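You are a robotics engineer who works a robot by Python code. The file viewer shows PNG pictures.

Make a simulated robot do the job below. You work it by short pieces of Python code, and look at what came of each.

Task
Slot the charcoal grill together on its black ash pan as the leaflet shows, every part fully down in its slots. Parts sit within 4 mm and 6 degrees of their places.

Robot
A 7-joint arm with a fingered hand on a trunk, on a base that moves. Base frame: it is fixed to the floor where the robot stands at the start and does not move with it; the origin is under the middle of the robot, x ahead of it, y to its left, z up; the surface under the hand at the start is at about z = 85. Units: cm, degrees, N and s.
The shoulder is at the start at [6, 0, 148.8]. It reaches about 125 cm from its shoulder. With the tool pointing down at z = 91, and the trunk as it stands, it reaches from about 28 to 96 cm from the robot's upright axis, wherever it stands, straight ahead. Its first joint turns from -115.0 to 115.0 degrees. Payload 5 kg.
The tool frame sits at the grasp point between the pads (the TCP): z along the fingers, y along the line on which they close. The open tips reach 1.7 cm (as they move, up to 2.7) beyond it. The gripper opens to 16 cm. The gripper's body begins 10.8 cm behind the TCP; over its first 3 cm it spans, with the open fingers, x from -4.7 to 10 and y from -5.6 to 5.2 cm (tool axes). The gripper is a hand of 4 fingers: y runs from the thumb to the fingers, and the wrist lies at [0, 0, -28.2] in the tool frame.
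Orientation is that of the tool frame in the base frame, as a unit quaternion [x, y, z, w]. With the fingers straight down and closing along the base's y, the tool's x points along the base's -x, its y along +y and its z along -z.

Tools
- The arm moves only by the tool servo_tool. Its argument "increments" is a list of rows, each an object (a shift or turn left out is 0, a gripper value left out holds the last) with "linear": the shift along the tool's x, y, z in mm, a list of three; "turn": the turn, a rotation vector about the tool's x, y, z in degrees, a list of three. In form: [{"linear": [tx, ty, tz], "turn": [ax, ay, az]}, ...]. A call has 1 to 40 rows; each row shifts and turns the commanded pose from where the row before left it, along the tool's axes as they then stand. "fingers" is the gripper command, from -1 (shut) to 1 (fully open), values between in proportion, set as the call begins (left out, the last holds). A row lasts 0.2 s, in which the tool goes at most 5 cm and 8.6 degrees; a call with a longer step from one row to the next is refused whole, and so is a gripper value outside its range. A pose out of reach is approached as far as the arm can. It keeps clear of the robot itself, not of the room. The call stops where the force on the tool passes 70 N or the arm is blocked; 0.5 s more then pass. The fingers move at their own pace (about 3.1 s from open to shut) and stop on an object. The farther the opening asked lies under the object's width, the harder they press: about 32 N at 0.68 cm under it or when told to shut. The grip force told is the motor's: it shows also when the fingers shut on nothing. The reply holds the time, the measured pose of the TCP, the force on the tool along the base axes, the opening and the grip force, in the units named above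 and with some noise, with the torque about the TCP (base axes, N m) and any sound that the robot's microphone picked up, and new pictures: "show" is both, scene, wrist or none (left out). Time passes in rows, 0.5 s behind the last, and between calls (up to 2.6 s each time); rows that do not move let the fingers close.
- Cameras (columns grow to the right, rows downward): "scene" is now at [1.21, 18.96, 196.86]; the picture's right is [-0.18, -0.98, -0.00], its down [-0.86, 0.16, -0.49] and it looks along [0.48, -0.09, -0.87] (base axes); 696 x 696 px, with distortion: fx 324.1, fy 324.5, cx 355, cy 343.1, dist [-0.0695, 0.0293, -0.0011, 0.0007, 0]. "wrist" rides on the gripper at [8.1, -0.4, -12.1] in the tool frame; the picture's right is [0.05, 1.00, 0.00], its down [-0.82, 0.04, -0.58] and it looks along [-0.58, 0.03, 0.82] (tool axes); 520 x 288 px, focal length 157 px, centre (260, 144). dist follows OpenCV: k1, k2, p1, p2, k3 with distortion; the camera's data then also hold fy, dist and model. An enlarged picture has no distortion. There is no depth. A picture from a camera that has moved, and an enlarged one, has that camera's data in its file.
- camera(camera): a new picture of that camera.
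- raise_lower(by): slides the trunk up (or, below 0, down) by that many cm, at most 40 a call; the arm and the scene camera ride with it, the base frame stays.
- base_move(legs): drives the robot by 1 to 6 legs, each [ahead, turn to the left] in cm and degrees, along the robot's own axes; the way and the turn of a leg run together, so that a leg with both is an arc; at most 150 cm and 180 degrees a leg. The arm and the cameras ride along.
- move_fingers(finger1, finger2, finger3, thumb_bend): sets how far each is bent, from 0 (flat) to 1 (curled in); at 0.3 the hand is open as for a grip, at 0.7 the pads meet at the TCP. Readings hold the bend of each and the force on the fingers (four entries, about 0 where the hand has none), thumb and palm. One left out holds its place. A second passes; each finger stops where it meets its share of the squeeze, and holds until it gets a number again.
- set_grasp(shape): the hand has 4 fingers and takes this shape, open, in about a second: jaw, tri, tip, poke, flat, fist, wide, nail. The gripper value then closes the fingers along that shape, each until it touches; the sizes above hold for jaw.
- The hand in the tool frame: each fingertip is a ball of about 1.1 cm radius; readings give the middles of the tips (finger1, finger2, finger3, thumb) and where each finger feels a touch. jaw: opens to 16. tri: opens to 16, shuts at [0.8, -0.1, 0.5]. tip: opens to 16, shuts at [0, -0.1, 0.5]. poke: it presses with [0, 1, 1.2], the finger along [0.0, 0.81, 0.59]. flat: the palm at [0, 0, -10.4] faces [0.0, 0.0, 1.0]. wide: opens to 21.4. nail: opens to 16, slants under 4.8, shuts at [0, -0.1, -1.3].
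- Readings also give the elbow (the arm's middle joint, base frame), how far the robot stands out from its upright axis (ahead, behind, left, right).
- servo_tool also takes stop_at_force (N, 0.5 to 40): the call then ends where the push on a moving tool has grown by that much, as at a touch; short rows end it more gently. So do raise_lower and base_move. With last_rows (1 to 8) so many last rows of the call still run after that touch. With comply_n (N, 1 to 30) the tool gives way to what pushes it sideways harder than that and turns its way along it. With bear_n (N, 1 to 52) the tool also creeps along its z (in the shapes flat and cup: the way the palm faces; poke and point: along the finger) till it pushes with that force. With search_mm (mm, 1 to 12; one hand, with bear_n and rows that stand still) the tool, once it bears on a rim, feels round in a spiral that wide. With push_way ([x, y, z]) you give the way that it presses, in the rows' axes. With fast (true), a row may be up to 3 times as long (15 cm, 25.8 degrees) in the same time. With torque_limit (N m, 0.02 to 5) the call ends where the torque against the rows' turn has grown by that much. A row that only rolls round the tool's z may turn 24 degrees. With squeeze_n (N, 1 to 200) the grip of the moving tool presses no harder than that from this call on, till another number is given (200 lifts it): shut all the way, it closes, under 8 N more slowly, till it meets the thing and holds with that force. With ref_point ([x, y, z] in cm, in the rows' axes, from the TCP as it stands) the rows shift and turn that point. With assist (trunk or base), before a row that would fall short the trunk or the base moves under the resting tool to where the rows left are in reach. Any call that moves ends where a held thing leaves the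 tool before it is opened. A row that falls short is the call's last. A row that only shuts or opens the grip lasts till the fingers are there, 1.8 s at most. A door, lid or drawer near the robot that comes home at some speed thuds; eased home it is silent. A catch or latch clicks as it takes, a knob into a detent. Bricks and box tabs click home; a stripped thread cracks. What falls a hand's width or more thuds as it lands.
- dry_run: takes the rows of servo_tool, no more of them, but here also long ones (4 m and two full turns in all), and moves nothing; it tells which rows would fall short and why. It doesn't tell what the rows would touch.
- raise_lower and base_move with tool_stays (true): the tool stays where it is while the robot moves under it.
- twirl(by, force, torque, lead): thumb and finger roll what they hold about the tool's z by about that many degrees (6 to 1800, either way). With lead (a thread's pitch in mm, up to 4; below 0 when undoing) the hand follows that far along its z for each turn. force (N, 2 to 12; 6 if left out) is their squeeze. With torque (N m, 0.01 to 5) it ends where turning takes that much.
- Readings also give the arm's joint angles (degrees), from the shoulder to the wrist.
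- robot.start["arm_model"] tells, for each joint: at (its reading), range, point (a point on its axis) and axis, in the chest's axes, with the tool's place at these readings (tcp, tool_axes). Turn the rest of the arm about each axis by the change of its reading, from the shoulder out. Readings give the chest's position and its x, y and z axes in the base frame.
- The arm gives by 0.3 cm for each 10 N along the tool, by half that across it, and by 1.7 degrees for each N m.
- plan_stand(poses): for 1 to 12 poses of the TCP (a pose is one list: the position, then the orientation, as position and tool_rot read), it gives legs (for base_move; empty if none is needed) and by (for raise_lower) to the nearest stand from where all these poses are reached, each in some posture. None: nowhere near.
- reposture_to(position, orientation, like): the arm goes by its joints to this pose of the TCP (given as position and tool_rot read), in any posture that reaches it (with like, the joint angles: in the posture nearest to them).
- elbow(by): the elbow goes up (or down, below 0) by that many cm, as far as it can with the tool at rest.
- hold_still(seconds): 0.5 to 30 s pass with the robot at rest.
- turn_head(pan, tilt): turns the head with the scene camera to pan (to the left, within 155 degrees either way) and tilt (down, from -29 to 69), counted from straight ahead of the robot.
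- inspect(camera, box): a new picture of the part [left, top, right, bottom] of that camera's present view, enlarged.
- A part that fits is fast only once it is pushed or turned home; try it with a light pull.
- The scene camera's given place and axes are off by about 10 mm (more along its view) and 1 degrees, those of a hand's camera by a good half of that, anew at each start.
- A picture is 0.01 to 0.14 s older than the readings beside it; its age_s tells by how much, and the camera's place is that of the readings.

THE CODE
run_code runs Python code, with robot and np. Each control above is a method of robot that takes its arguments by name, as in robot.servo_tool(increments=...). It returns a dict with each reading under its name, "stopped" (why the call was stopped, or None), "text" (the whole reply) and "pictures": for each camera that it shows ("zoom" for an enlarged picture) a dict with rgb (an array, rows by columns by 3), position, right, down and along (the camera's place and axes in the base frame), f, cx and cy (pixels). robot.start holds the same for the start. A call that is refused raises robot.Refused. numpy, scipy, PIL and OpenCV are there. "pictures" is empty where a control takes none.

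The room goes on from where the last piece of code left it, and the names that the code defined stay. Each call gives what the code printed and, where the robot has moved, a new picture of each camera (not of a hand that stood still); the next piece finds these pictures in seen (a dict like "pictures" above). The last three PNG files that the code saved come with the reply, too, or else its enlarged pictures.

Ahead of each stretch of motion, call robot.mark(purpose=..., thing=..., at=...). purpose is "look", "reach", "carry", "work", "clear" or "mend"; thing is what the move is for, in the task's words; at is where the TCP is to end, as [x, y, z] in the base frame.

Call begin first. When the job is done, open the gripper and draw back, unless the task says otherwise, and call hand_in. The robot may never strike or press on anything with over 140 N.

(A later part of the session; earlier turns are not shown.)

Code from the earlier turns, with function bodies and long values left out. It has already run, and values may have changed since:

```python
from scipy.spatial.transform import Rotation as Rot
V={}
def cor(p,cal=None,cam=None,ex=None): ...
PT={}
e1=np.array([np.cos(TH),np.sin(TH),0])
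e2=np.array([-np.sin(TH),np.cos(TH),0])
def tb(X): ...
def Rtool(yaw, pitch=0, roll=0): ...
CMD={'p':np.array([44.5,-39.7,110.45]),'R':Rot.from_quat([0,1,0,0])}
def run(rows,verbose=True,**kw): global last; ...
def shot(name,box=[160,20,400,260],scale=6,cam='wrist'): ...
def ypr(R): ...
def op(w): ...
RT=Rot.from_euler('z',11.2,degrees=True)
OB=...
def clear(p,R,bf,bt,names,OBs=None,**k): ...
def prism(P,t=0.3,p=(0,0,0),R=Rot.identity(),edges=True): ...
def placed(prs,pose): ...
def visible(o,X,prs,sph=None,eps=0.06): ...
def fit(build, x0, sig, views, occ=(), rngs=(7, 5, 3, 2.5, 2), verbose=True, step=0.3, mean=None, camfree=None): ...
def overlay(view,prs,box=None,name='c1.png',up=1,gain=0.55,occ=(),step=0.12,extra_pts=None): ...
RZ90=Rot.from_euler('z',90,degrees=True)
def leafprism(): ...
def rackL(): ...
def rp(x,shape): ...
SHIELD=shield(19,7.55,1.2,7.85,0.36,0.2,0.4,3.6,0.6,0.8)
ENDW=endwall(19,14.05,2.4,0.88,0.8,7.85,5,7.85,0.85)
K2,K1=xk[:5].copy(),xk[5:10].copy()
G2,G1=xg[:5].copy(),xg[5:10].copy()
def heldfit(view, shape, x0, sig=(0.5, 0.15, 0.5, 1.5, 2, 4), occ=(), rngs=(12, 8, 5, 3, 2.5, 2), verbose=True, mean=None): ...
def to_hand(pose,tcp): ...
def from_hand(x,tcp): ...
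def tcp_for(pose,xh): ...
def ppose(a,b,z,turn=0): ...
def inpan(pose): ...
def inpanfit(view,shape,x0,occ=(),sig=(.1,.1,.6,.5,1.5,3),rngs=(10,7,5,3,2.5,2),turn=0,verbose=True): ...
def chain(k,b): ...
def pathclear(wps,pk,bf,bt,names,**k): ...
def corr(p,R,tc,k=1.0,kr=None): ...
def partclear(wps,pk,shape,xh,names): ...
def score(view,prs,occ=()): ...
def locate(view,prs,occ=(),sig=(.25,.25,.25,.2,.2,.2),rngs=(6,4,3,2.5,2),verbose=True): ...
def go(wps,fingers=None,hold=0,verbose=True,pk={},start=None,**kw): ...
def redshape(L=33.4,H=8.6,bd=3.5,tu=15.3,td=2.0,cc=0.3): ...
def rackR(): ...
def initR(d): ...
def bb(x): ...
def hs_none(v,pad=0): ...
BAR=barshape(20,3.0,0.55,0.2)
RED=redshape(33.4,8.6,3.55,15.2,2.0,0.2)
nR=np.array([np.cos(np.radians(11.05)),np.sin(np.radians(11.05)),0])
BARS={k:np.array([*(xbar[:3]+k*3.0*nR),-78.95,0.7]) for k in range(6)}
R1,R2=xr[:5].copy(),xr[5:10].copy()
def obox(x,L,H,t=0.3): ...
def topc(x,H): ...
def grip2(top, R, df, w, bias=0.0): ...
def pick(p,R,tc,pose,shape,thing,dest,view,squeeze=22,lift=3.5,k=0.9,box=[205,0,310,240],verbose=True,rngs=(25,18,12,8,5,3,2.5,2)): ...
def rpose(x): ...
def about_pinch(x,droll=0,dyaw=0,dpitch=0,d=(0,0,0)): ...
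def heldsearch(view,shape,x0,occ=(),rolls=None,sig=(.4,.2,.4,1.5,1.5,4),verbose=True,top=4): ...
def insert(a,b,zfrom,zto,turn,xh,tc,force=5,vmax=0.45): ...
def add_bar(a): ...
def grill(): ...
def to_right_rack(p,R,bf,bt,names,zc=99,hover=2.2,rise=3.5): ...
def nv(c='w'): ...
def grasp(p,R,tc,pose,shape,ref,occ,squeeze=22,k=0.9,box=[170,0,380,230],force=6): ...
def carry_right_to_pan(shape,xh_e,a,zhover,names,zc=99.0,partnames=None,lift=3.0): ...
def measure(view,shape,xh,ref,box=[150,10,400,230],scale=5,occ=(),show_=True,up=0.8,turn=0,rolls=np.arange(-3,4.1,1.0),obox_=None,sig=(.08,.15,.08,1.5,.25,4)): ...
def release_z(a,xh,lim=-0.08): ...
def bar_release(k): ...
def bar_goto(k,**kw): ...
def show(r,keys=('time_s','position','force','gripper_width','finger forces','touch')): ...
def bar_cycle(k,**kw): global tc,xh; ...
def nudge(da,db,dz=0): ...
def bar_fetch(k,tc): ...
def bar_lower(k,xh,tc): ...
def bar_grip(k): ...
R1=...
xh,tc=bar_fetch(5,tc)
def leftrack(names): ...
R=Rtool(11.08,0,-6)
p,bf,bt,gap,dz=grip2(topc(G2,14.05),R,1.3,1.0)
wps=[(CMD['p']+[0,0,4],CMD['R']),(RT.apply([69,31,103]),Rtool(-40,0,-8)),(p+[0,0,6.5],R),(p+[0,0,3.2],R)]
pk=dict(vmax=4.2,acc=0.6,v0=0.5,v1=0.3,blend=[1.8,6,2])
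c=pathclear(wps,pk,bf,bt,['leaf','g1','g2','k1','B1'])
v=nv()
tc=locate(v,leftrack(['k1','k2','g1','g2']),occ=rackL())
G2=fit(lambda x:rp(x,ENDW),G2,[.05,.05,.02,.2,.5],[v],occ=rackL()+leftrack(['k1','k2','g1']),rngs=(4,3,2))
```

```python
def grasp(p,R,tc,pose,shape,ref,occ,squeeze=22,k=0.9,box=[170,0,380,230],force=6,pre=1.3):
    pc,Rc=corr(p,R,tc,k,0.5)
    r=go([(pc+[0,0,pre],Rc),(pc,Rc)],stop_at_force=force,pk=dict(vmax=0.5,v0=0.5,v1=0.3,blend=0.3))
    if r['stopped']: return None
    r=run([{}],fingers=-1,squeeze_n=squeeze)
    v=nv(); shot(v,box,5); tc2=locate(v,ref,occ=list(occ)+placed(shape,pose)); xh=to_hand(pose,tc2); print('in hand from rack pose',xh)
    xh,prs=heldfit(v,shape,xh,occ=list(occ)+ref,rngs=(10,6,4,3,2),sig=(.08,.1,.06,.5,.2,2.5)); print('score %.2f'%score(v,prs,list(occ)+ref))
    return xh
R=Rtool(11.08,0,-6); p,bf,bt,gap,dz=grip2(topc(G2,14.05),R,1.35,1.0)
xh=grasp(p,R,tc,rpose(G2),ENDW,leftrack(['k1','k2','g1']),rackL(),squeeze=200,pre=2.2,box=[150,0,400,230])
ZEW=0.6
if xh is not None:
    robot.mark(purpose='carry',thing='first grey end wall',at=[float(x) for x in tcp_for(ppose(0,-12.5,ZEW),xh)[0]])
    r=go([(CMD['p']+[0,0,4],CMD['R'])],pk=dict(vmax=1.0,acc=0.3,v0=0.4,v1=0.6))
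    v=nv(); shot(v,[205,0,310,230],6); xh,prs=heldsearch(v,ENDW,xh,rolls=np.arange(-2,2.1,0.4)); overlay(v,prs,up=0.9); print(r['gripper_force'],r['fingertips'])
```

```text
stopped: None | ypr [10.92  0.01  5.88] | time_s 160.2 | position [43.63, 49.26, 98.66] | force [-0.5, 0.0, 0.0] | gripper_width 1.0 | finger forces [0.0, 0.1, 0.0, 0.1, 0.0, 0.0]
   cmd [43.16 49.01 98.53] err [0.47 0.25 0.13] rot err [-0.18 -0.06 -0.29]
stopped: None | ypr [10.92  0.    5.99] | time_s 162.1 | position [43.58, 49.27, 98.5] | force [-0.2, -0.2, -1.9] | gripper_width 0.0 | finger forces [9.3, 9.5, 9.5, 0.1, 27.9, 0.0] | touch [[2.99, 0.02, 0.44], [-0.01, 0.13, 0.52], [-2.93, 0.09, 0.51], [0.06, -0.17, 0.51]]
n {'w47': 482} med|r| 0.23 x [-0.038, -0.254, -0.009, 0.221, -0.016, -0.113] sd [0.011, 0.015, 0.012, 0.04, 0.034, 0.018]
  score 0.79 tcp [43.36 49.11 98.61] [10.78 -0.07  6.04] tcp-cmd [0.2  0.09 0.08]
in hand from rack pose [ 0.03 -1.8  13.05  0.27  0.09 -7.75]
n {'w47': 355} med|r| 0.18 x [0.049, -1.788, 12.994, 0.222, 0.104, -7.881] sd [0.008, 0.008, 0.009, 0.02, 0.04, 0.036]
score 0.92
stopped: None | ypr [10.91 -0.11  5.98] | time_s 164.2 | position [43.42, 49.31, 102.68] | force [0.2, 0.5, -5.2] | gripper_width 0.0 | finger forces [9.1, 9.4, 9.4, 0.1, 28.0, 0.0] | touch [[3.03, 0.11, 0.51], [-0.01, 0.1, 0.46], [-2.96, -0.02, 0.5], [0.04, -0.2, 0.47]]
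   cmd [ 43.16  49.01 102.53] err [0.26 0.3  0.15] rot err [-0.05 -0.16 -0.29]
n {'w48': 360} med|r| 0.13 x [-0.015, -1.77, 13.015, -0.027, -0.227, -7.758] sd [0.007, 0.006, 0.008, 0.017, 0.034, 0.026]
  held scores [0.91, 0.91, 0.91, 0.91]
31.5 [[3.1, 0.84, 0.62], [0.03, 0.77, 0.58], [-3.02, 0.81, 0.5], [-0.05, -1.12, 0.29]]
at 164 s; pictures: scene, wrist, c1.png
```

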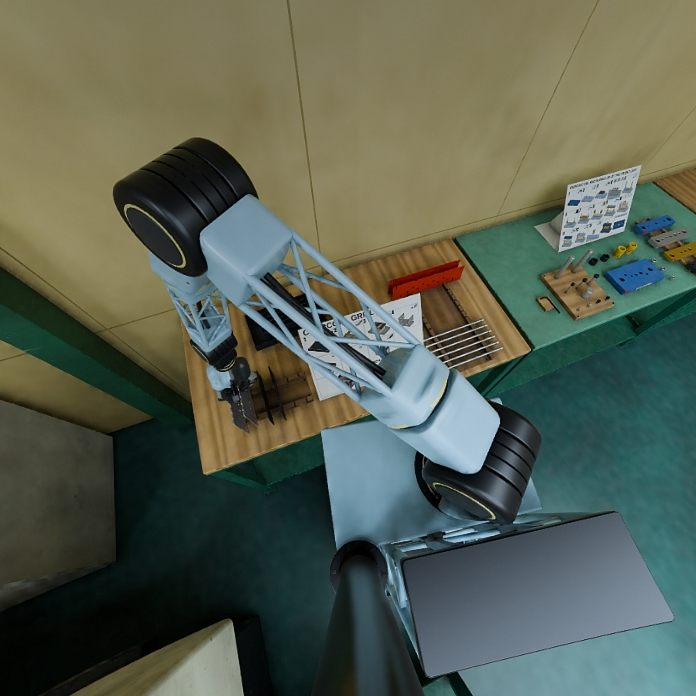

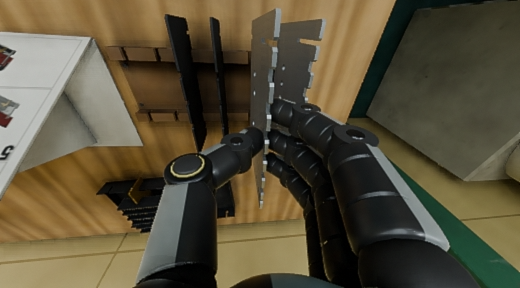

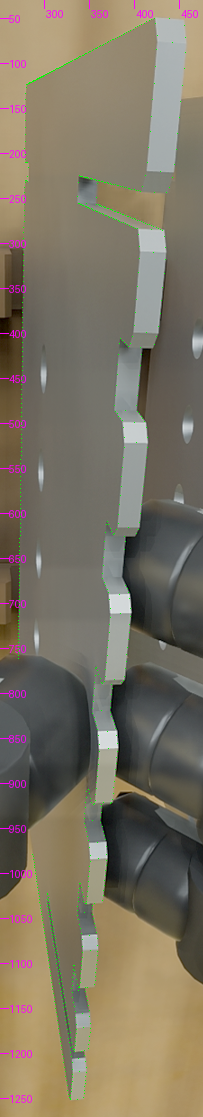

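```python
p_,R_=ppose(0,0,3.35); OB['core']=(p_,R_,np.array([9.5,10,3.35])); p_,R_=ppose(0,0,1.8); OB['pan']=(p_,R_,np.array([8,15,1.8]))
tgt,Rg=tcp_for(ppose(0,-12.5,3.6+1.0),xh); print(tgt,ypr(Rg))
wps=[(RT.apply([55,39.3,107]),CMD['R']),(RT.apply([79,33,107.3]),Rg),(np.array([*tgt[:2],107.3]),Rg),(tgt,Rg)]
pk=dict(vmax=3.4,acc=0.4,v0=0.5,v1=0.3,blend=[3,8,2.5])
c=pathclear(wps,pk,0.7,0.7,['leaf','g1']); c2=partclear(wps,pk,ENDW,xh,['leaf','g1','k1','k2','core','pan'])
assert c['leaf']>4 and min(c2.values())>0.8
r=go(wps,pk=pk,hold=2)
xh,tc=measure(nv(),ENDW,xh,grill(),box=[190,0,390,215],scale=6,rolls=np.arange(-2,2.1,0.4),sig=(.3,.3,.2,1.5,1,4),up=0.8)
```

```text
[ 80.31  22.93 102.65] [14.83  0.22  7.76]
rows 27 clearance {'leaf': 12.38, 'g1': 3.23}
part clearance {'leaf': 11.31, 'g1': 4.38, 'k1': 1.01, 'k2': 3.99, 'core': 2.35, 'pan': 1.0}
stopped: None | ypr [14.53  0.29  7.67] | time_s 170.1 | position [80.62, 23.01, 102.75] | force [0.4, -0.1, -5.2] | gripper_width 0.0 | finger forces [9.6, 9.7, 9.4, 0.0, 28.8, 0.0] | touch [[2.94, 0.09, 0.5], [0.03, 0.08, 0.53], [-3.08, 0.14, 0.51], [-0.07, -0.21, 0.49]]
   cmd [ 80.31  22.93 102.65] err [0.31 0.08 0.1 ] rot err [-0.11  0.05 -0.3 ]
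n {'w49': 1217} med|r| 0.40 x [-0.253, -0.161, -0.042, 0.093, -0.164, -0.033] sd [0.019, 0.02, 0.019, 0.047, 0.041, 0.015]
  score 0.92 tcp [ 80.41  22.91 102.77] [14.52  0.25  7.59] tcp-cmd [ 0.1  -0.02  0.12]
n {'w49': 358} med|r| 0.12 x [0.074, -1.918, 12.991, 0.09, 0.234, -8.433] sd [0.009, 0.006, 0.008, 0.019, 0.043, 0.026]
held score 0.86 part in pan [ -0.01 -12.73   4.72  -0.13   0.47  -0.84]
at 170 s; pictures: scene, wrist, c1.png
```

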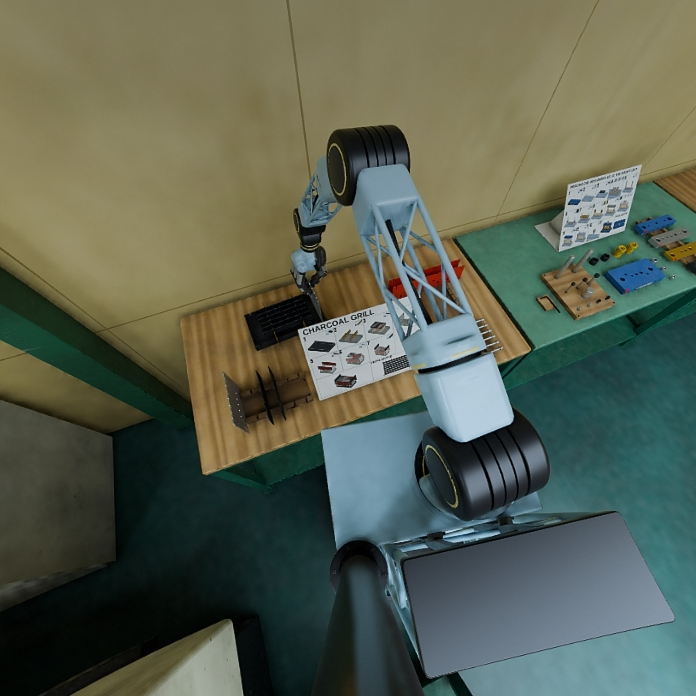

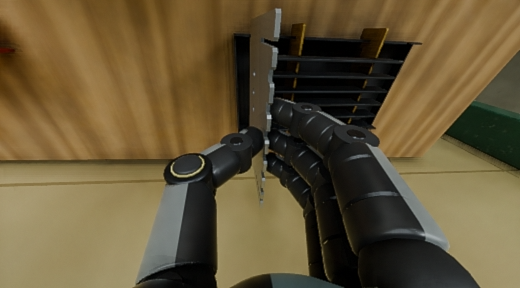

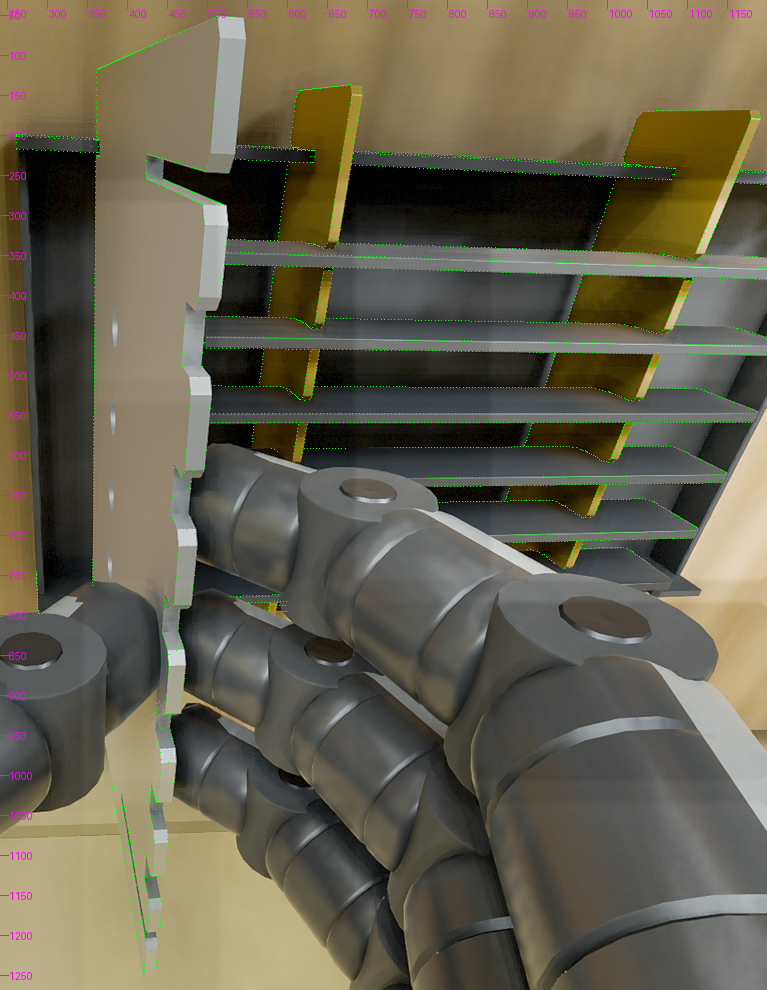

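```python
r=insert(0,-12.5,3.75,ZEW-0.25,0,xh,tc,force=7,vmax=0.42)
xh2,tc2=measure(nv(),ENDW,xh,grill(),box=[190,0,390,215],scale=6,rolls=np.arange(-2,2.1,0.4),sig=(.3,.3,.2,1.5,1,4),up=0.8)
```

```text
stopped: None | ypr [14.51 -0.16  8.54] | time_s 172.9 | position [80.68, 22.89, 98.51] | force [0.9, 0.5, -4.9] | gripper_width 0.0 | finger forces [8.6, 9.9, 10.0, 0.0, 28.4, 0.0] | touch [[3.07, 0.1, 0.47], [0.03, 0.14, 0.45], [-2.96, 0.12, 0.53], [-0.03, -0.21, 0.47]]
   cmd [80.2  22.95 98.28] err [ 0.48 -0.06  0.23] rot err [-0.    0.03 -0.24]
part z by reading 0.48 aim 0.35
n {'w50': 955} med|r| 0.44 x [-0.277, -0.013, 0.028, -0.051, -0.22, -0.02] sd [0.017, 0.015, 0.018, 0.043, 0.043, 0.016]
  score 0.89 tcp [80.3  22.89 98.59] [14.55 -0.22  8.47] tcp-cmd [ 0.1  -0.06  0.31]
n {'w50': 359} med|r| 0.14 x [0.05, -1.891, 12.997, 0.067, 0.121, -8.327] sd [0.009, 0.005, 0.008, 0.019, 0.042, 0.025]
held score 0.90 part in pan [  0.02 -12.5    0.54  -0.14  -0.11   0.14]
at 173 s; pictures: scene, wrist, c1.png
```

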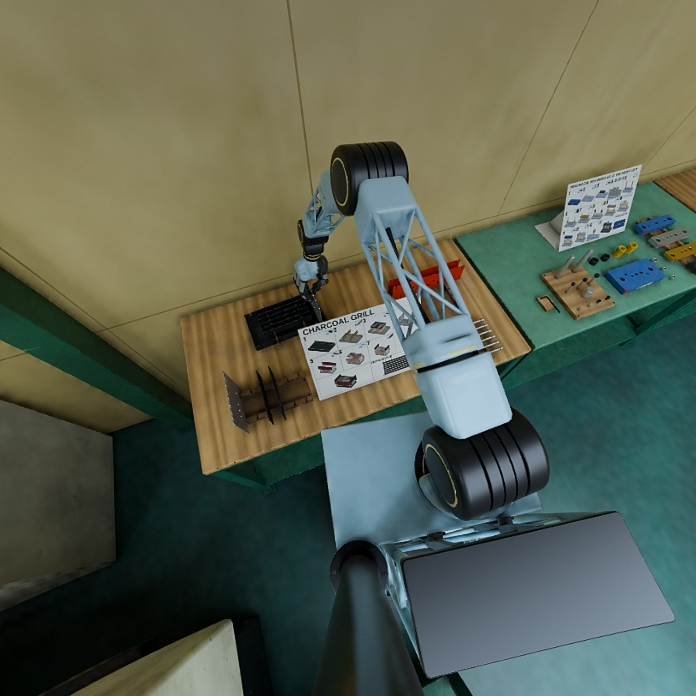

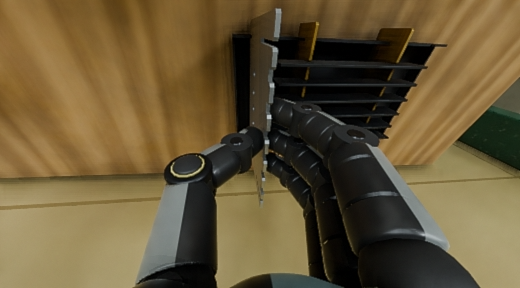

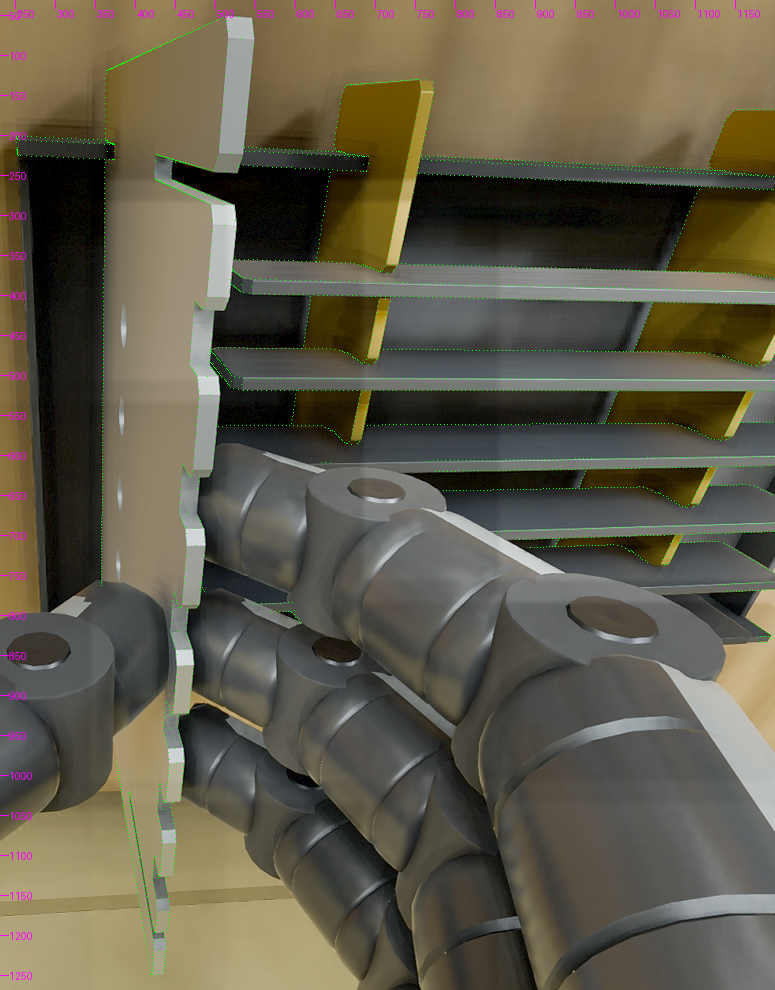

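```python
robot.mark(purpose='clear',thing='first grey end wall',at=[float(x) for x in CMD['p']+[0,0,4]])
r=run([{},{}],fingers=op(1.4))
EW={}
v=nv(); shot(v,[190,0,390,215],6); tc=locate(v,grill(),occ=placed(ENDW,ppose(0,-12.5,0.55)))
best=[]
for ro in (-1.7,-0.8,0,0.8,1.7):
    x,prs=inpanfit(v,ENDW,[0,-12.5,0.55,0,0,ro],occ=grill(),sig=(.1,.1,.3,.3,.4,1),rngs=(6,4,3,2),verbose=False); best.append((score(v,prs,grill()),x,prs))
s_,x,prs=max(best,key=lambda b:b[0]); print(s_,x); EW['R']=prs; EWX={'R':x}
def pbox(x,L,H,turn=0):
    p,R=ppose(*x[:3],turn); R=R*Rot.from_euler('ZYX',x[3:6],degrees=True); return (p+R.apply([0,0,H/2]),R,np.array([L/2,0.15,H/2]))
OB['EWR']=pbox(x,19,14.05)
R=Rtool(11.08,0,-6); p,bf,bt,gap,dz=grip2(topc(G1,14.05),R,1.35,1.4)
wps=[(CMD['p']+[0,0,4.5],CMD['R']),(RT.apply([76,30,104]),Rtool(13,0,-7)),(p+[0,0,5.5]+e1*2,R),(p+[0,0,3.2],R)]
pk=dict(vmax=4.4,acc=0.6,v0=0.5,v1=0.3,blend=[1.6,8,2])
c=pathclear(wps,pk,bf,bt,['leaf','g1','EWR'])
assert c['leaf']>3 and c['g1']>0.5 and c['EWR']>0.15 and abs(x[2]-0.55)<0.2
robot.mark(purpose='reach',thing='second grey end wall',at=[float(x) for x in p])
r=go(wps,pk=pk,hold=1)
v=nv(); shot(v,[100,0,360,230],5); tc=locate(v,leftrack(['k1','k2','g1']),occ=rackL())
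G1=fit(lambda x:rp(x,ENDW),G1,[.05,.05,.02,.2,.5],[v],occ=rackL()+leftrack(['k1','k2']),rngs=(4,3,2))
v=nv('s'); shot(v,[238,265,338,365],6,'scene'); overlay(v,grill()+EW['R'],occ=[leafprism()],up=1.8,gain=0.5)
```

```text
stopped: None | ypr [14.51 -0.16  8.54] | time_s 174.2 | position [80.7, 22.9, 98.49] | force [-0.2, 0.5, 0.2] | gripper_width 1.43 | finger forces [0.1, 0.0, 0.0, 0.0, 0.0, 0.0]
n {'w51': 979} med|r| 0.47 x [-0.285, -0.011, 0.021, -0.055, -0.236, -0.029] sd [0.016, 0.015, 0.017, 0.043, 0.042, 0.015]
  score 0.88 tcp [80.31 22.9  98.57] [14.51 -0.25  8.44] tcp-cmd [ 0.11 -0.04  0.28]
0.8995637471082252 [  0.   -12.5    0.54  -0.13  -0.11  -0.01]
rows 21 clearance {'leaf': 8.39, 'g1': 1.12, 'EWR': 0.41}
stopped: None | ypr [11.03 -0.12  5.98] | time_s 178.8 | position [42.79, 53.61, 101.5] | force [-0.2, 0.8, 0.8] | gripper_width 1.43 | finger forces [0.0, 0.1, 0.1, 0.0, 0.0, 0.0]
   cmd [ 42.49  53.49 101.73] err [ 0.3   0.12 -0.23] rot err [ 0.   -0.12 -0.05]
n {'w52': 770} med|r| 0.54 x [-0.076, -0.549, -0.108, 0.662, -0.002, 0.075] sd [0.011, 0.011, 0.011, 0.031, 0.034, 0.019]
  score 0.84 tcp [ 42.72  53.26 101.52] [10.92 -0.07  6.52] tcp-cmd [ 0.23 -0.23 -0.21]
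n {'w52': 360} med|r| 0.14 x [42.571, 53.072, 85.437, 11.078, -1.934] sd [0.003, 0.008, 0.011, 0.024, 0.038]
at 179 s; pictures: scene, wrist, c1.png
```

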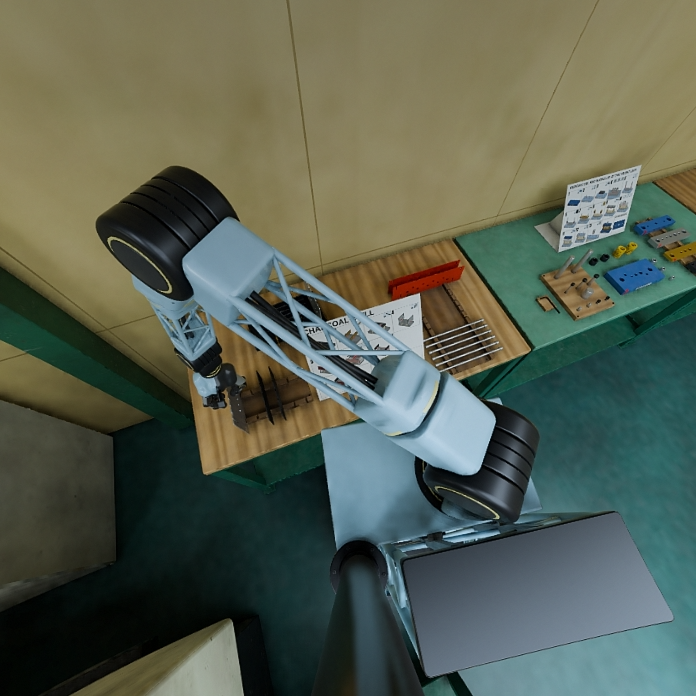

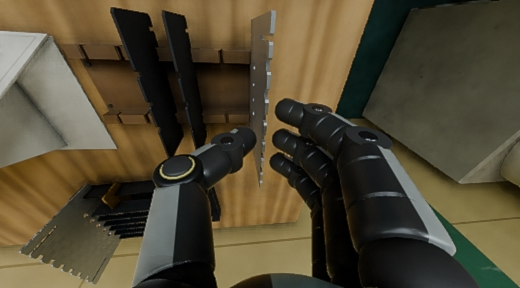

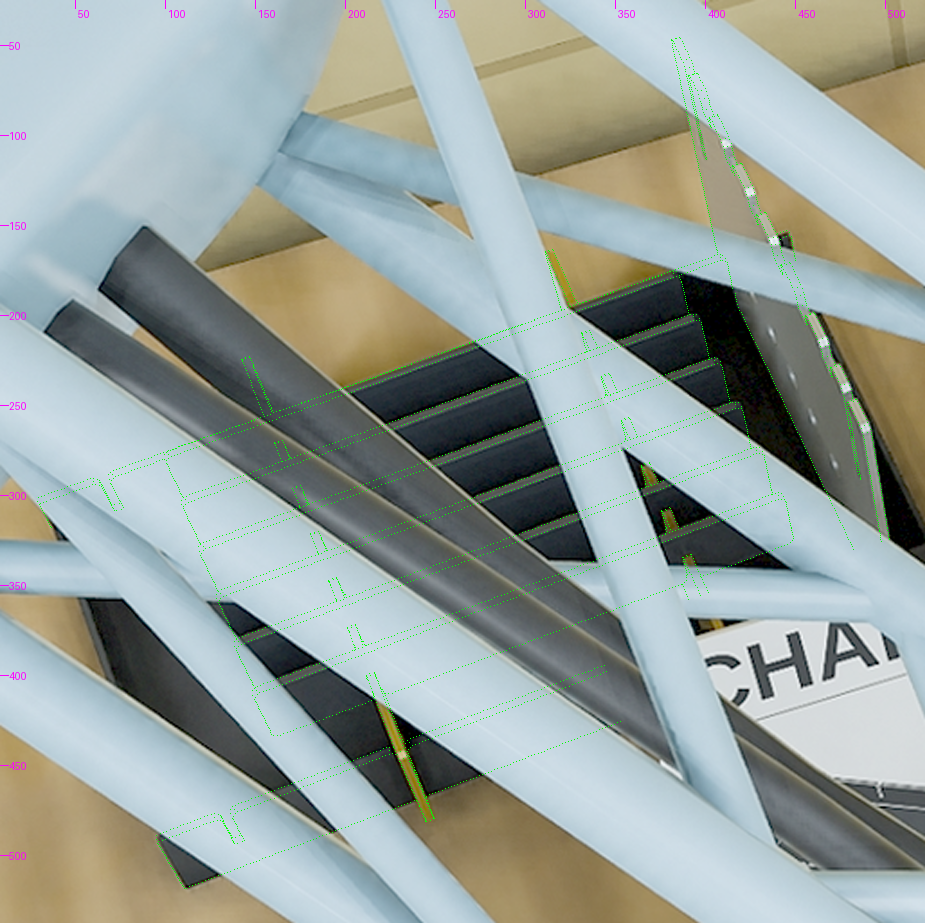

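```python
_grill=grill
def grill(): return _grill()+sum(EW.values(),[])
R=Rtool(11.08,0,-6); p,bf,bt,gap,dz=grip2(topc(G1,14.05),R,1.35,1.4)
tcf=(tc[0],CMD['R'])
xh=grasp(p,R,tcf,rpose(G1),ENDW,leftrack(['k1','k2']),rackL(),squeeze=200,pre=2.2,box=[120,0,330,230],k=0.8)
assert xh is not None and xh[2]<13.3
tgt,Rg=tcp_for(ppose(0,12.5,3.6+1.0),xh); print(tgt,ypr(Rg))
wps=[(CMD['p']+[0,0,4.5],CMD['R']),(RT.apply([66,43,104.6]),CMD['R']),(np.array([*tgt[:2],104.8]),Rg),(tgt,Rg)]
pk=dict(vmax=3.2,acc=0.35,v0=0.4,v1=0.3,blend=[1.6,5,1.2])
c=pathclear(wps,pk,0.7,0.7,['leaf']); c2=partclear(wps,pk,ENDW,xh,['leaf','k1','core','pan'])
assert c['leaf']>4 and min(c2.values())>0.8
robot.mark(purpose='carry',thing='second grey end wall',at=[float(x) for x in tcp_for(ppose(0,12.5,ZEW),xh)[0]])
r=go(wps,pk=pk,hold=2)
xh,tc=measure(nv(),ENDW,xh,grill(),box=[110,0,330,215],scale=6,rolls=np.arange(-2,2.1,0.4),sig=(.3,.3,.2,1.5,1,4),up=0.7)
```

```text
stopped: None | ypr [11.03 -0.12  5.98] | time_s 180.8 | position [42.64, 53.88, 98.89] | force [0.7, 0.3, -0.6] | gripper_width 1.43 | finger forces [0.0, 0.1, 0.1, 0.0, 0.1, 0.0]
   cmd [42.31 53.68 98.71] err [0.33 0.2  0.18] rot err [ 0.   -0.12 -0.05]
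stopped: None | ypr [11.03 -0.12  5.98] | time_s 182.4 | position [42.73, 53.81, 98.75] | force [0.4, -0.8, 0.1] | gripper_width 0.01 | finger forces [8.7, 9.5, 9.7, 0.0, 27.9, 0.0] | touch [[2.98, 0.03, 0.4], [0.0, 0.04, 0.49], [-3.01, 0.04, 0.52], [-0.04, -0.34, 0.54]]
n {'w54': 392} med|r| 0.17 x [-0.152, -0.184, 0.053, 0.29, -0.147, -0.083] sd [0.024, 0.017, 0.015, 0.04, 0.056, 0.031]
  score 0.92 tcp [42.49 53.67 98.83] [10.95 -0.14  6.14] tcp-cmd [ 0.19 -0.    0.11]
in hand from rack pose [ 0.07 -2.03 13.25  0.11  0.15 -8.07]
n {'w54': 348} med|r| 0.15 x [0.087, -1.967, 13.138, 0.016, 0.183, -8.19] sd [0.009, 0.008, 0.01, 0.021, 0.042, 0.035]
score 0.91
[ 73.92  47.18 102.8 ] [14.73 -0.18  8.19]
rows 22 clearance {'leaf': 15.45}
part clearance {'leaf': 19.13, 'k1': 3.06, 'core': 2.35, 'pan': 1.0}
stopped: None | ypr [14.51  0.02  7.98] | time_s 187.7 | position [74.35, 47.35, 102.88] | force [0.6, -0.4, -6.3] | gripper_width 0.01 | finger forces [8.8, 9.4, 9.7, 0.1, 27.8, 0.1] | touch [[2.99, -0.09, 0.46], [0.05, -0.02, 0.55], [-3.03, -0.09, 0.5], [-0.04, -0.31, 0.46]]
   cmd [ 73.92  47.18 102.8 ] err [0.43 0.17 0.08] rot err [-0.26  0.14 -0.22]
n {'w55': 1666} med|r| 0.42 x [-0.311, -0.146, -0.046, -0.054, -0.251, 0.075] sd [0.012, 0.019, 0.011, 0.04, 0.027, 0.014]
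  score 0.89 tcp [ 73.93  47.26 102.86] [14.44 -0.2   7.83] tcp-cmd [0.01 0.08 0.06]
n {'w55': 365} med|r| 0.11 x [0.019, -2.005, 13.144, -0.759, -0.236, -8.365] sd [0.006, 0.005, 0.008, 0.018, 0.032, 0.025]
held score 0.91 part in pan [ 0.1  12.45  4.65 -1.12 -0.33 -0.53]
at 188 s; pictures: scene, wrist, c1.png
```

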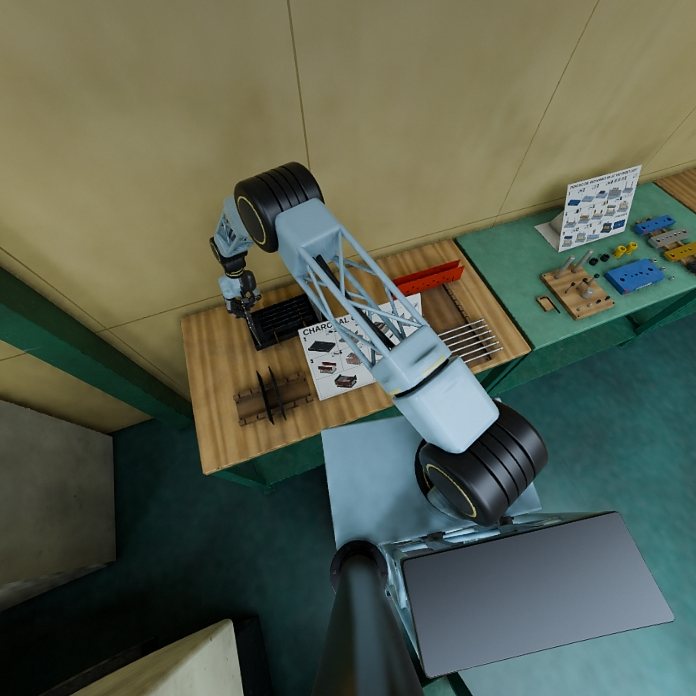

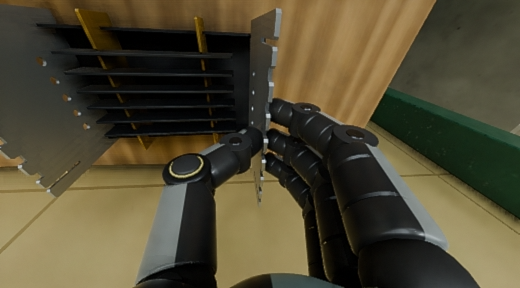

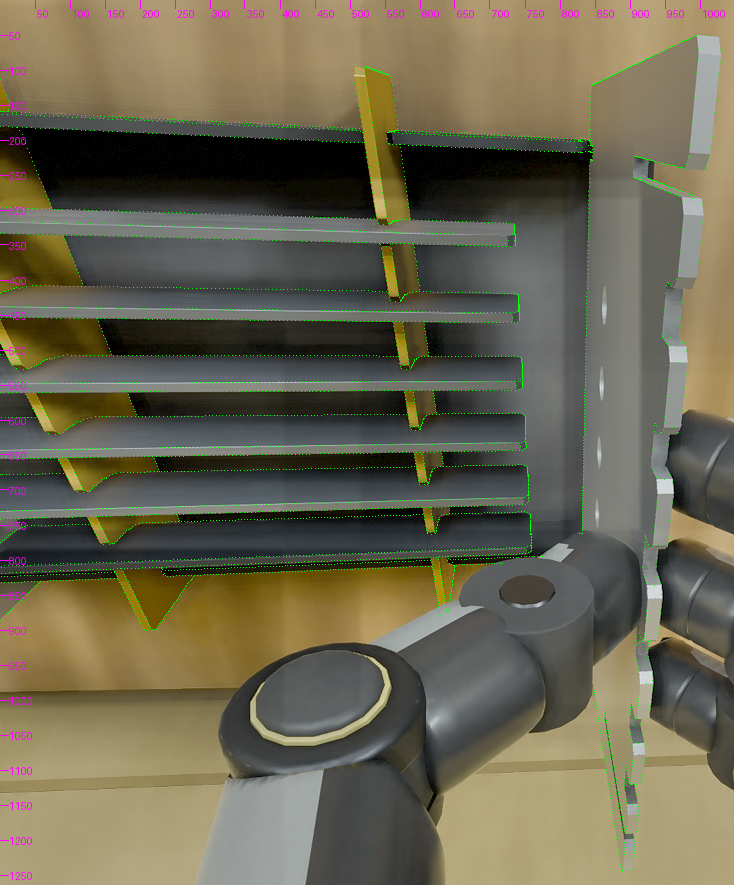

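```python
r=insert(0,12.5,3.75,0.54-0.25,0,xh,tc,force=7,vmax=0.42)
xh2,tc2=measure(nv(),ENDW,xh,grill(),box=[110,0,330,215],scale=6,rolls=np.arange(-2,2.1,0.4),sig=(.3,.3,.2,1.5,1,4),show_=False)
q=inpan(from_hand(xh2,tc2))
if q[2]<0.75:
    robot.mark(purpose='clear',thing='second grey end wall',at=[float(x) for x in CMD['p']+[0,0,4]])
    r=run([{},{}],fingers=op(1.0))
    v=nv(); shot(v,[0,0,330,215],5); tc=locate(v,grill(),occ=placed(ENDW,ppose(0,12.5,0.55)))
    def wallfit(v,b,occ):
        best=[]
        for ro in (-1.7,-0.8,0,0.8,1.7):
            x,prs=inpanfit(v,ENDW,[0,b,0.55,0,0,ro],occ=occ,sig=(.1,.1,.3,.3,.4,1),rngs=(6,4,3,2),verbose=False); best.append((score(v,prs,occ),x,prs))
        s_,x,prs=max(best,key=lambda b:b[0]); print(b,'score %.2f'%s_,x); return x,prs
    EWX['L'],EW['L']=wallfit(v,12.5,grill()); OB['EWL']=pbox(EWX['L'],19,14.05)
    EWX['R'],EW['R']=wallfit(v,-12.5,_grill()+EW['L'])
    overlay(v,grill(),up=0.7)
```

```text
stopped: None | ypr [15.69  0.19  8.71] | time_s 190.5 | position [74.32, 47.14, 98.75] | force [-1.0, -0.2, -3.5] | gripper_width 0.01 | finger forces [9.2, 9.7, 9.8, 0.0, 28.3, 0.0] | touch [[3.02, -0.05, 0.45], [-0.06, 0.09, 0.54], [-2.95, -0.1, 0.49], [0.02, -0.31, 0.4]]
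   cmd [73.92 47.1  98.45] err [0.4  0.04 0.3 ] rot err [ 0.15 -0.06 -0.  ]
part z by reading 0.52 aim 0.29000000000000004
n {'w56': 1219} med|r| 0.43 x [-0.313, -0.142, -0.082, -0.01, -0.342, 0.006] sd [0.009, 0.017, 0.009, 0.042, 0.025, 0.015]
  score 0.90 tcp [73.99 47.04 98.76] [15.67  0.09  8.52] tcp-cmd [ 0.07 -0.06  0.31]
n {'w56': 360} med|r| 0.12 x [0.03, -1.901, 13.152, -0.877, -0.215, -7.909] sd [0.007, 0.006, 0.008, 0.018, 0.034, 0.026]
held score 0.90 part in pan [ 0.02 12.48  0.55  0.    0.01  0.61]
stopped: None | ypr [15.69  0.21  8.6 ] | time_s 192.7 | position [74.28, 47.17, 98.57] | force [-0.1, -0.4, -0.5] | gripper_width 0.92 | finger forces [0.0, 0.1, 0.0, 0.0, 0.0, 0.0]
n {'w57': 1809} med|r| 0.43 x [-0.296, -0.078, -0.122, -0.072, -0.159, 0.039] sd [0.009, 0.014, 0.01, 0.034, 0.024, 0.011]
  score 0.88 tcp [73.99 47.02 98.61] [15.69  0.15  8.4 ] tcp-cmd [ 0.07 -0.08  0.16]
12.5 score 0.90 [ 0.02 12.47  0.5   0.01 -0.07 -0.03]
-12.5 score 0.89 [  0.01 -12.56   0.53  -0.04  -0.06  -0.06]
at 193 s; pictures: scene, wrist, c1.png
```

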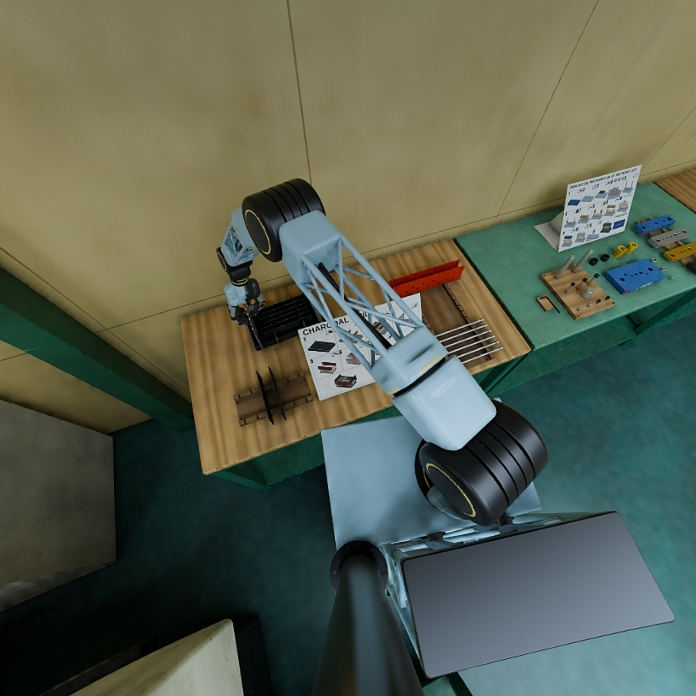

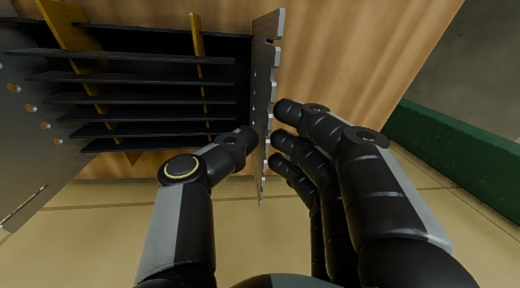

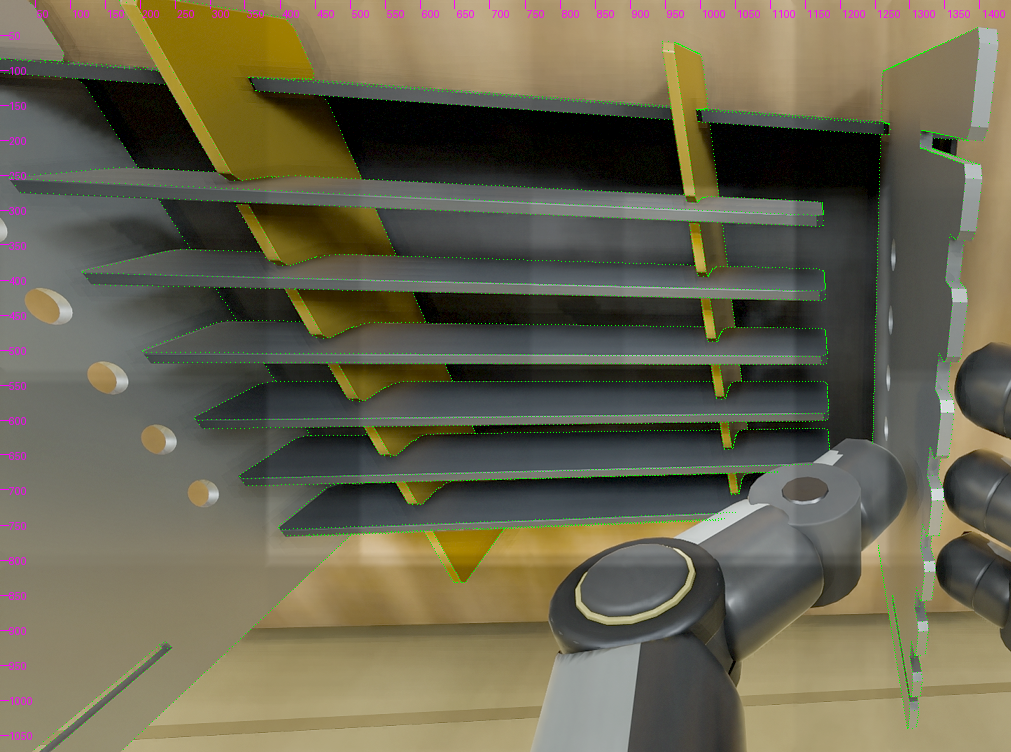

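```python
_visible=visible
def visible(o,X,prs,sph=None,eps=0.06): return _visible(o,X,[q for q in prs if not q.get('hole')],sph,eps)
def holes(cs,r,n=16):
    t=np.linspace(0,2*np.pi,n,endpoint=False); out=[]
    for u,w_ in cs: q=prism(np.stack([u+r*np.cos(t),w_+r*np.sin(t)],1)); q['hole']=True; out.append(q)
    return out
def redh(sp=2.4,h1=3.0,h2=4.8,r=0.5): return redshape(33.4,8.6,3.55,15.2,2.0,0.2)+holes([(sp*k,h1 if k%2==0 else h2) for k in range(-4,5)],r)
xx=fit(lambda x:rp(x[:5],redh(*x[5:])),list(R1)+[2.4,3.0,4.8,0.5],[.1,.1,.05,.2,.5,.05,.2,.2,.1],['w0','s0','w41'],occ=rackR()+[leafprism()]+sum([rp(BARS[5],BAR)],[]),rngs=(5,4,3,2,2))
RED=redh(*xx[5:]); R1=xx[:5]; OB['R1']=obox(R1,33.4,8.6)
R2=fit(lambda x:rp(x,RED),R2,[.15,.15,.05,.2,1.5],['w0','s0','w41'],occ=rackR()+rp(R1,RED),rngs=(9,6,4,3,2)); OB['R2']=obox(R2,33.4,8.6)
for roll in (-7,-10,-13):
    for df in (0.9,1.2):
        R=Rtool(-78.95,0,roll); p,bf,bt,gap,dz=grip2(topc(R1,8.6),R,df,0.9,0.05); print(roll,df,'gap %.2f dz %.2f'%(gap,dz),clear(p,R,bf,bt,['R2']))
```

```text
n {'w0': 419, 's0': 495, 'w41': 189} med|r| 0.24 x [83.045, -26.232, 85.534, -78.943, 0.22, 2.396, 2.988, 4.791, 0.488] sd [0.007, 0.006, 0.009, 0.021, 0.07, 0.003, 0.012, 0.012, 0.005]
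n {'w0': 229, 's0': 356, 'w41': 8} med|r| 0.82 x [86.708, -25.542, 85.397, -79.054, -3.869] sd [0.044, 0.015, 0.019, 0.058, 0.337]
-7 0.9 gap 0.52 dz 0.19 {'R2': 0.52}
-7 1.2 gap 0.52 dz 0.19 {'R2': 0.31}
-10 0.9 gap 0.51 dz 0.36 {'R2': 0.65}
-10 1.2 gap 0.51 dz 0.36 {'R2': 0.45}
-13 0.9 gap 0.48 dz 0.52 {'R2': 0.77}
-13 1.2 gap 0.48 dz 0.52 {'R2': 0.59}
at 193 s; pictures: none, as the robot has not moved
```

```python
R2=np.array([*(R1[:3]+nR*4.4),-78.95,0.5]); OB['R2']=obox(R2,33.4,8.6)
R=Rtool(-78.95,0,-8); p,bf,bt,gap,dz=grip2(topc(R1,8.6),R,1.2,0.95,0.05)
wps=[(CMD['p']+[0,0,5],CMD['R']),(RT.apply([80,0,104]),Rtool(-45,0,-8)),(p+[0,0,7]+e2*3,R),(p+[0,0,3.1],R)]
pk=dict(vmax=4.4,acc=0.6,v0=0.5,v1=0.3,blend=[1.5,8,2.5])
c=pathclear(wps,pk,bf,bt,['leaf','EWL','EWR','R1','R2'])
assert c['leaf']>3 and c['EWR']>1.5 and c['R1']>0.5
robot.mark(purpose='reach',thing='first red side wall',at=[float(x) for x in p])
r=go(wps,pk=pk,hold=1)
v=nv(); shot(v,[170,0,400,235],5); tc=locate(v,rp(R1,RED),occ=rackR())
best=[]
for d in (4.3,4.5):
  for ro in (-1.7,0,1.7):
    x=fit(lambda x:rp(x,RED),[*(R1[:3]+nR*d),-78.95,ro],[.1,.1,.03,.2,1.5],[v],occ=rackR()+rp(R1,RED),rngs=(9,6,4,3,2),verbose=False); best.append((score(v,rp(x,RED),rackR()+rp(R1,RED)),x))
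s_,R2=max(best,key=lambda b:b[0]); print(s_,R2,tb(R2[:3])-tb(R1[:3])); OB['R2']=obox(R2,33.4,8.6)
overlay(v,rp(R1,RED)+rp(R2,RED),occ=rackR(),up=0.8)
```

```text
rows 27 clearance {'leaf': 9.76, 'EWL': 0.21, 'EWR': 1.95, 'R1': 1.02, 'R2': 2.24}
stopped: None | ypr [-79.19  -0.09   7.81] | time_s 198.7 | position [82.92, -26.34, 96.59] | force [-0.6, 0.3, 0.2] | gripper_width 0.92 | finger forces [0.0, 0.0, 0.0, 0.1, 0.1, 0.0]
   cmd [ 82.89 -26.26  96.42] err [ 0.03 -0.08  0.17] rot err [-0.12  0.17 -0.24]
n {'w58': 240} med|r| 0.38 x [-0.438, 0.507, -0.474, 0.247, -0.127, 0.095] sd [0.043, 0.072, 0.086, 0.17, 0.119, 0.04]
  score 0.59 tcp [ 82.51 -25.76  96.29] [-79.14   0.13   7.99] tcp-cmd [-0.39  0.5  -0.13]
0.33252981235427786 [ 87.32 -25.34  85.53 -79.13   3.64] [ 4.36  0.04 -0.  ]
at 199 s; pictures: scene, wrist, c1.png
```

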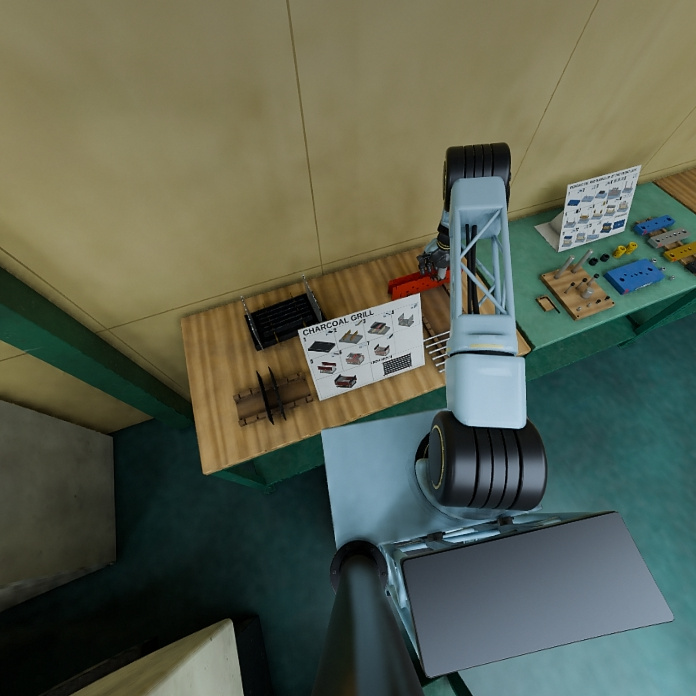

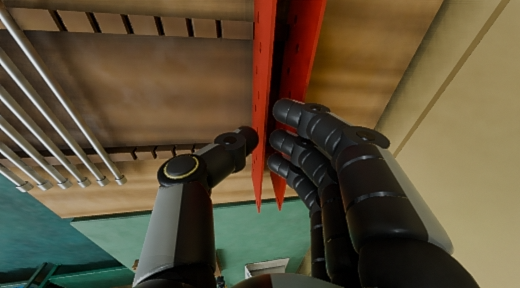

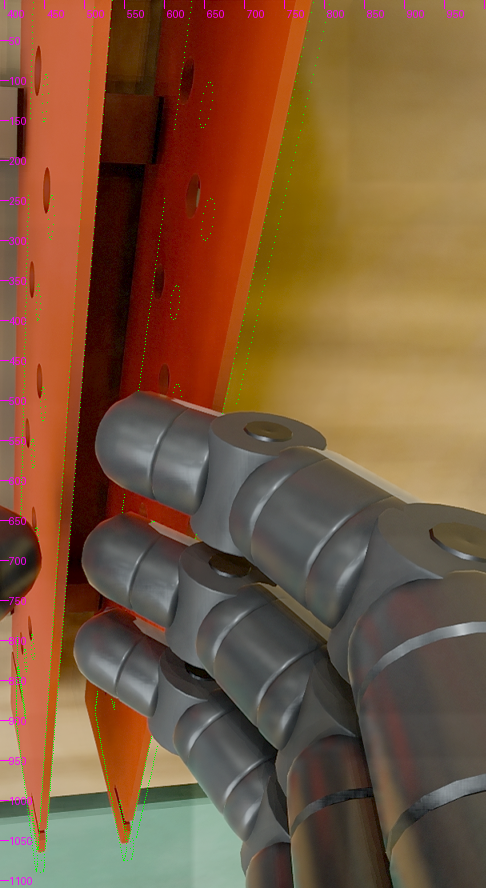

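```python
def samples(prs,counts=None,step=0.3):
    X=[];D=[];cnt=[];k=0
    for q in prs:
        if not q['edges']: continue
        P=q['P']; Q=np.roll(P,-1,0); x=[];d=[]
        for j,(a,b) in enumerate(zip(P,Q)):
            if 'only' in q and j not in q['only']: continue
            l=np.linalg.norm(b-a); n=counts[k] if counts is not None else max(1,int(l/step)); cnt.append(n); k+=1
            t=(np.arange(n)+0.5)/n; m=a+np.outer(t,b-a)
            for v in ((-q['t']/2,q['t']/2) if q['t']>0.05 else (0,)):
                x.append(np.stack([m[:,0],np.full(n,v),m[:,1]],1)); d.append(np.tile([(b-a)[0]/max(l,1e-9),0,(b-a)[1]/max(l,1e-9)],(n,1)))
        if q.get('cross',True) and not q.get('hole'): x.append(np.stack([P[:,0],0*P[:,0],P[:,1]],1)); d.append(np.tile([0,1.,0],(len(P),1)))
        X.append(q['p']+q['R'].apply(np.vstack(x))); D.append(q['R'].apply(np.vstack(d)))
    return np.vstack(X),np.vstack(D),cnt
RODP=dict(L=28.0,r=0.4,rc=0.6,lc=1.2)
def rodprs(c,ax,o,L=None,r=None,rc=None,lc=None):
    L=L or RODP['L']; r=r or RODP['r']; rc=rc or RODP['rc']; lc=lc or RODP['lc']
    ax=np.array(ax,float)/np.linalg.norm(ax); d=np.array(o)-c; d-=ax*(d@ax); dist=np.linalg.norm(d); d/=dist; R=Rot.from_matrix(np.stack([ax,d,np.cross(ax,d)],1))
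    def bill(u0,u1,rr):
        h=rr*np.sqrt(1-(rr/dist)**2); q=prism(np.array([(u0,-h),(u1,-h),(u1,h),(u0,h)]),0.04,c+d*rr*rr/dist,R); q.update(only=(0,2),cross=False); return q
    out=[bill(-L/2+lc,L/2-lc,r),bill(-L/2,-L/2+lc,rc),bill(L/2-lc,L/2,rc)]; t=np.linspace(0,2*np.pi,16,endpoint=False)
    for s in (-1,1):
        q=prism(np.stack([np.cos(t),np.sin(t)],1)*rc*0.995,lc,c+s*ax*(L-lc)/2,R*RZ90); q['cross']=False; out.append(q)
    q=prism(np.stack([np.cos(t),np.sin(t)],1)*r*0.9,L-2*lc,c,R*RZ90,edges=False); out.append(q)
    return out
def axof(yaw,pitch=0): return Rot.from_euler('ZY',[yaw,pitch],degrees=True).apply([1,0,0])
c1=(PT['r1L']+PT['r1R'])/2
def rods_all(x,o,ks=range(6),**kw):
    n=np.array([-np.sin(np.radians(x[3])),np.cos(np.radians(x[3])),0]); return sum([rodprs(np.array(x[:3])+k*x[4]*n,axof(x[3]),o,**kw) for k in ks],[])
o=cor(V['w0'])['position']
xrod=fit(lambda x:rods_all(x,o,L=x[5],r=x[6],rc=x[7],lc=x[8]),[*c1,-78.95,2.8,28,0.4,0.6,1.2],[.1,.1,.02,.2,.05,.3,.05,.05,.2],['w0'],rngs=(6,4,3,2,2))
RODP.update(L=xrod[5],r=xrod[6],rc=xrod[7],lc=xrod[8])
overlay('w0',rods_all(xrod,o),box=[360,120,1160,400],up=1.8)
```

```text
n {'w0': 1303} med|r| 0.11 x [46.737, -33.388, 87.343, -78.928, 2.779, 27.766, 0.395, 0.632, 1.175] sd [0.007, 0.007, 0.02, 0.015, 0.002, 0.026, 0.002, 0.007, 0.012]
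at 199 s; pictures: c1.png
```

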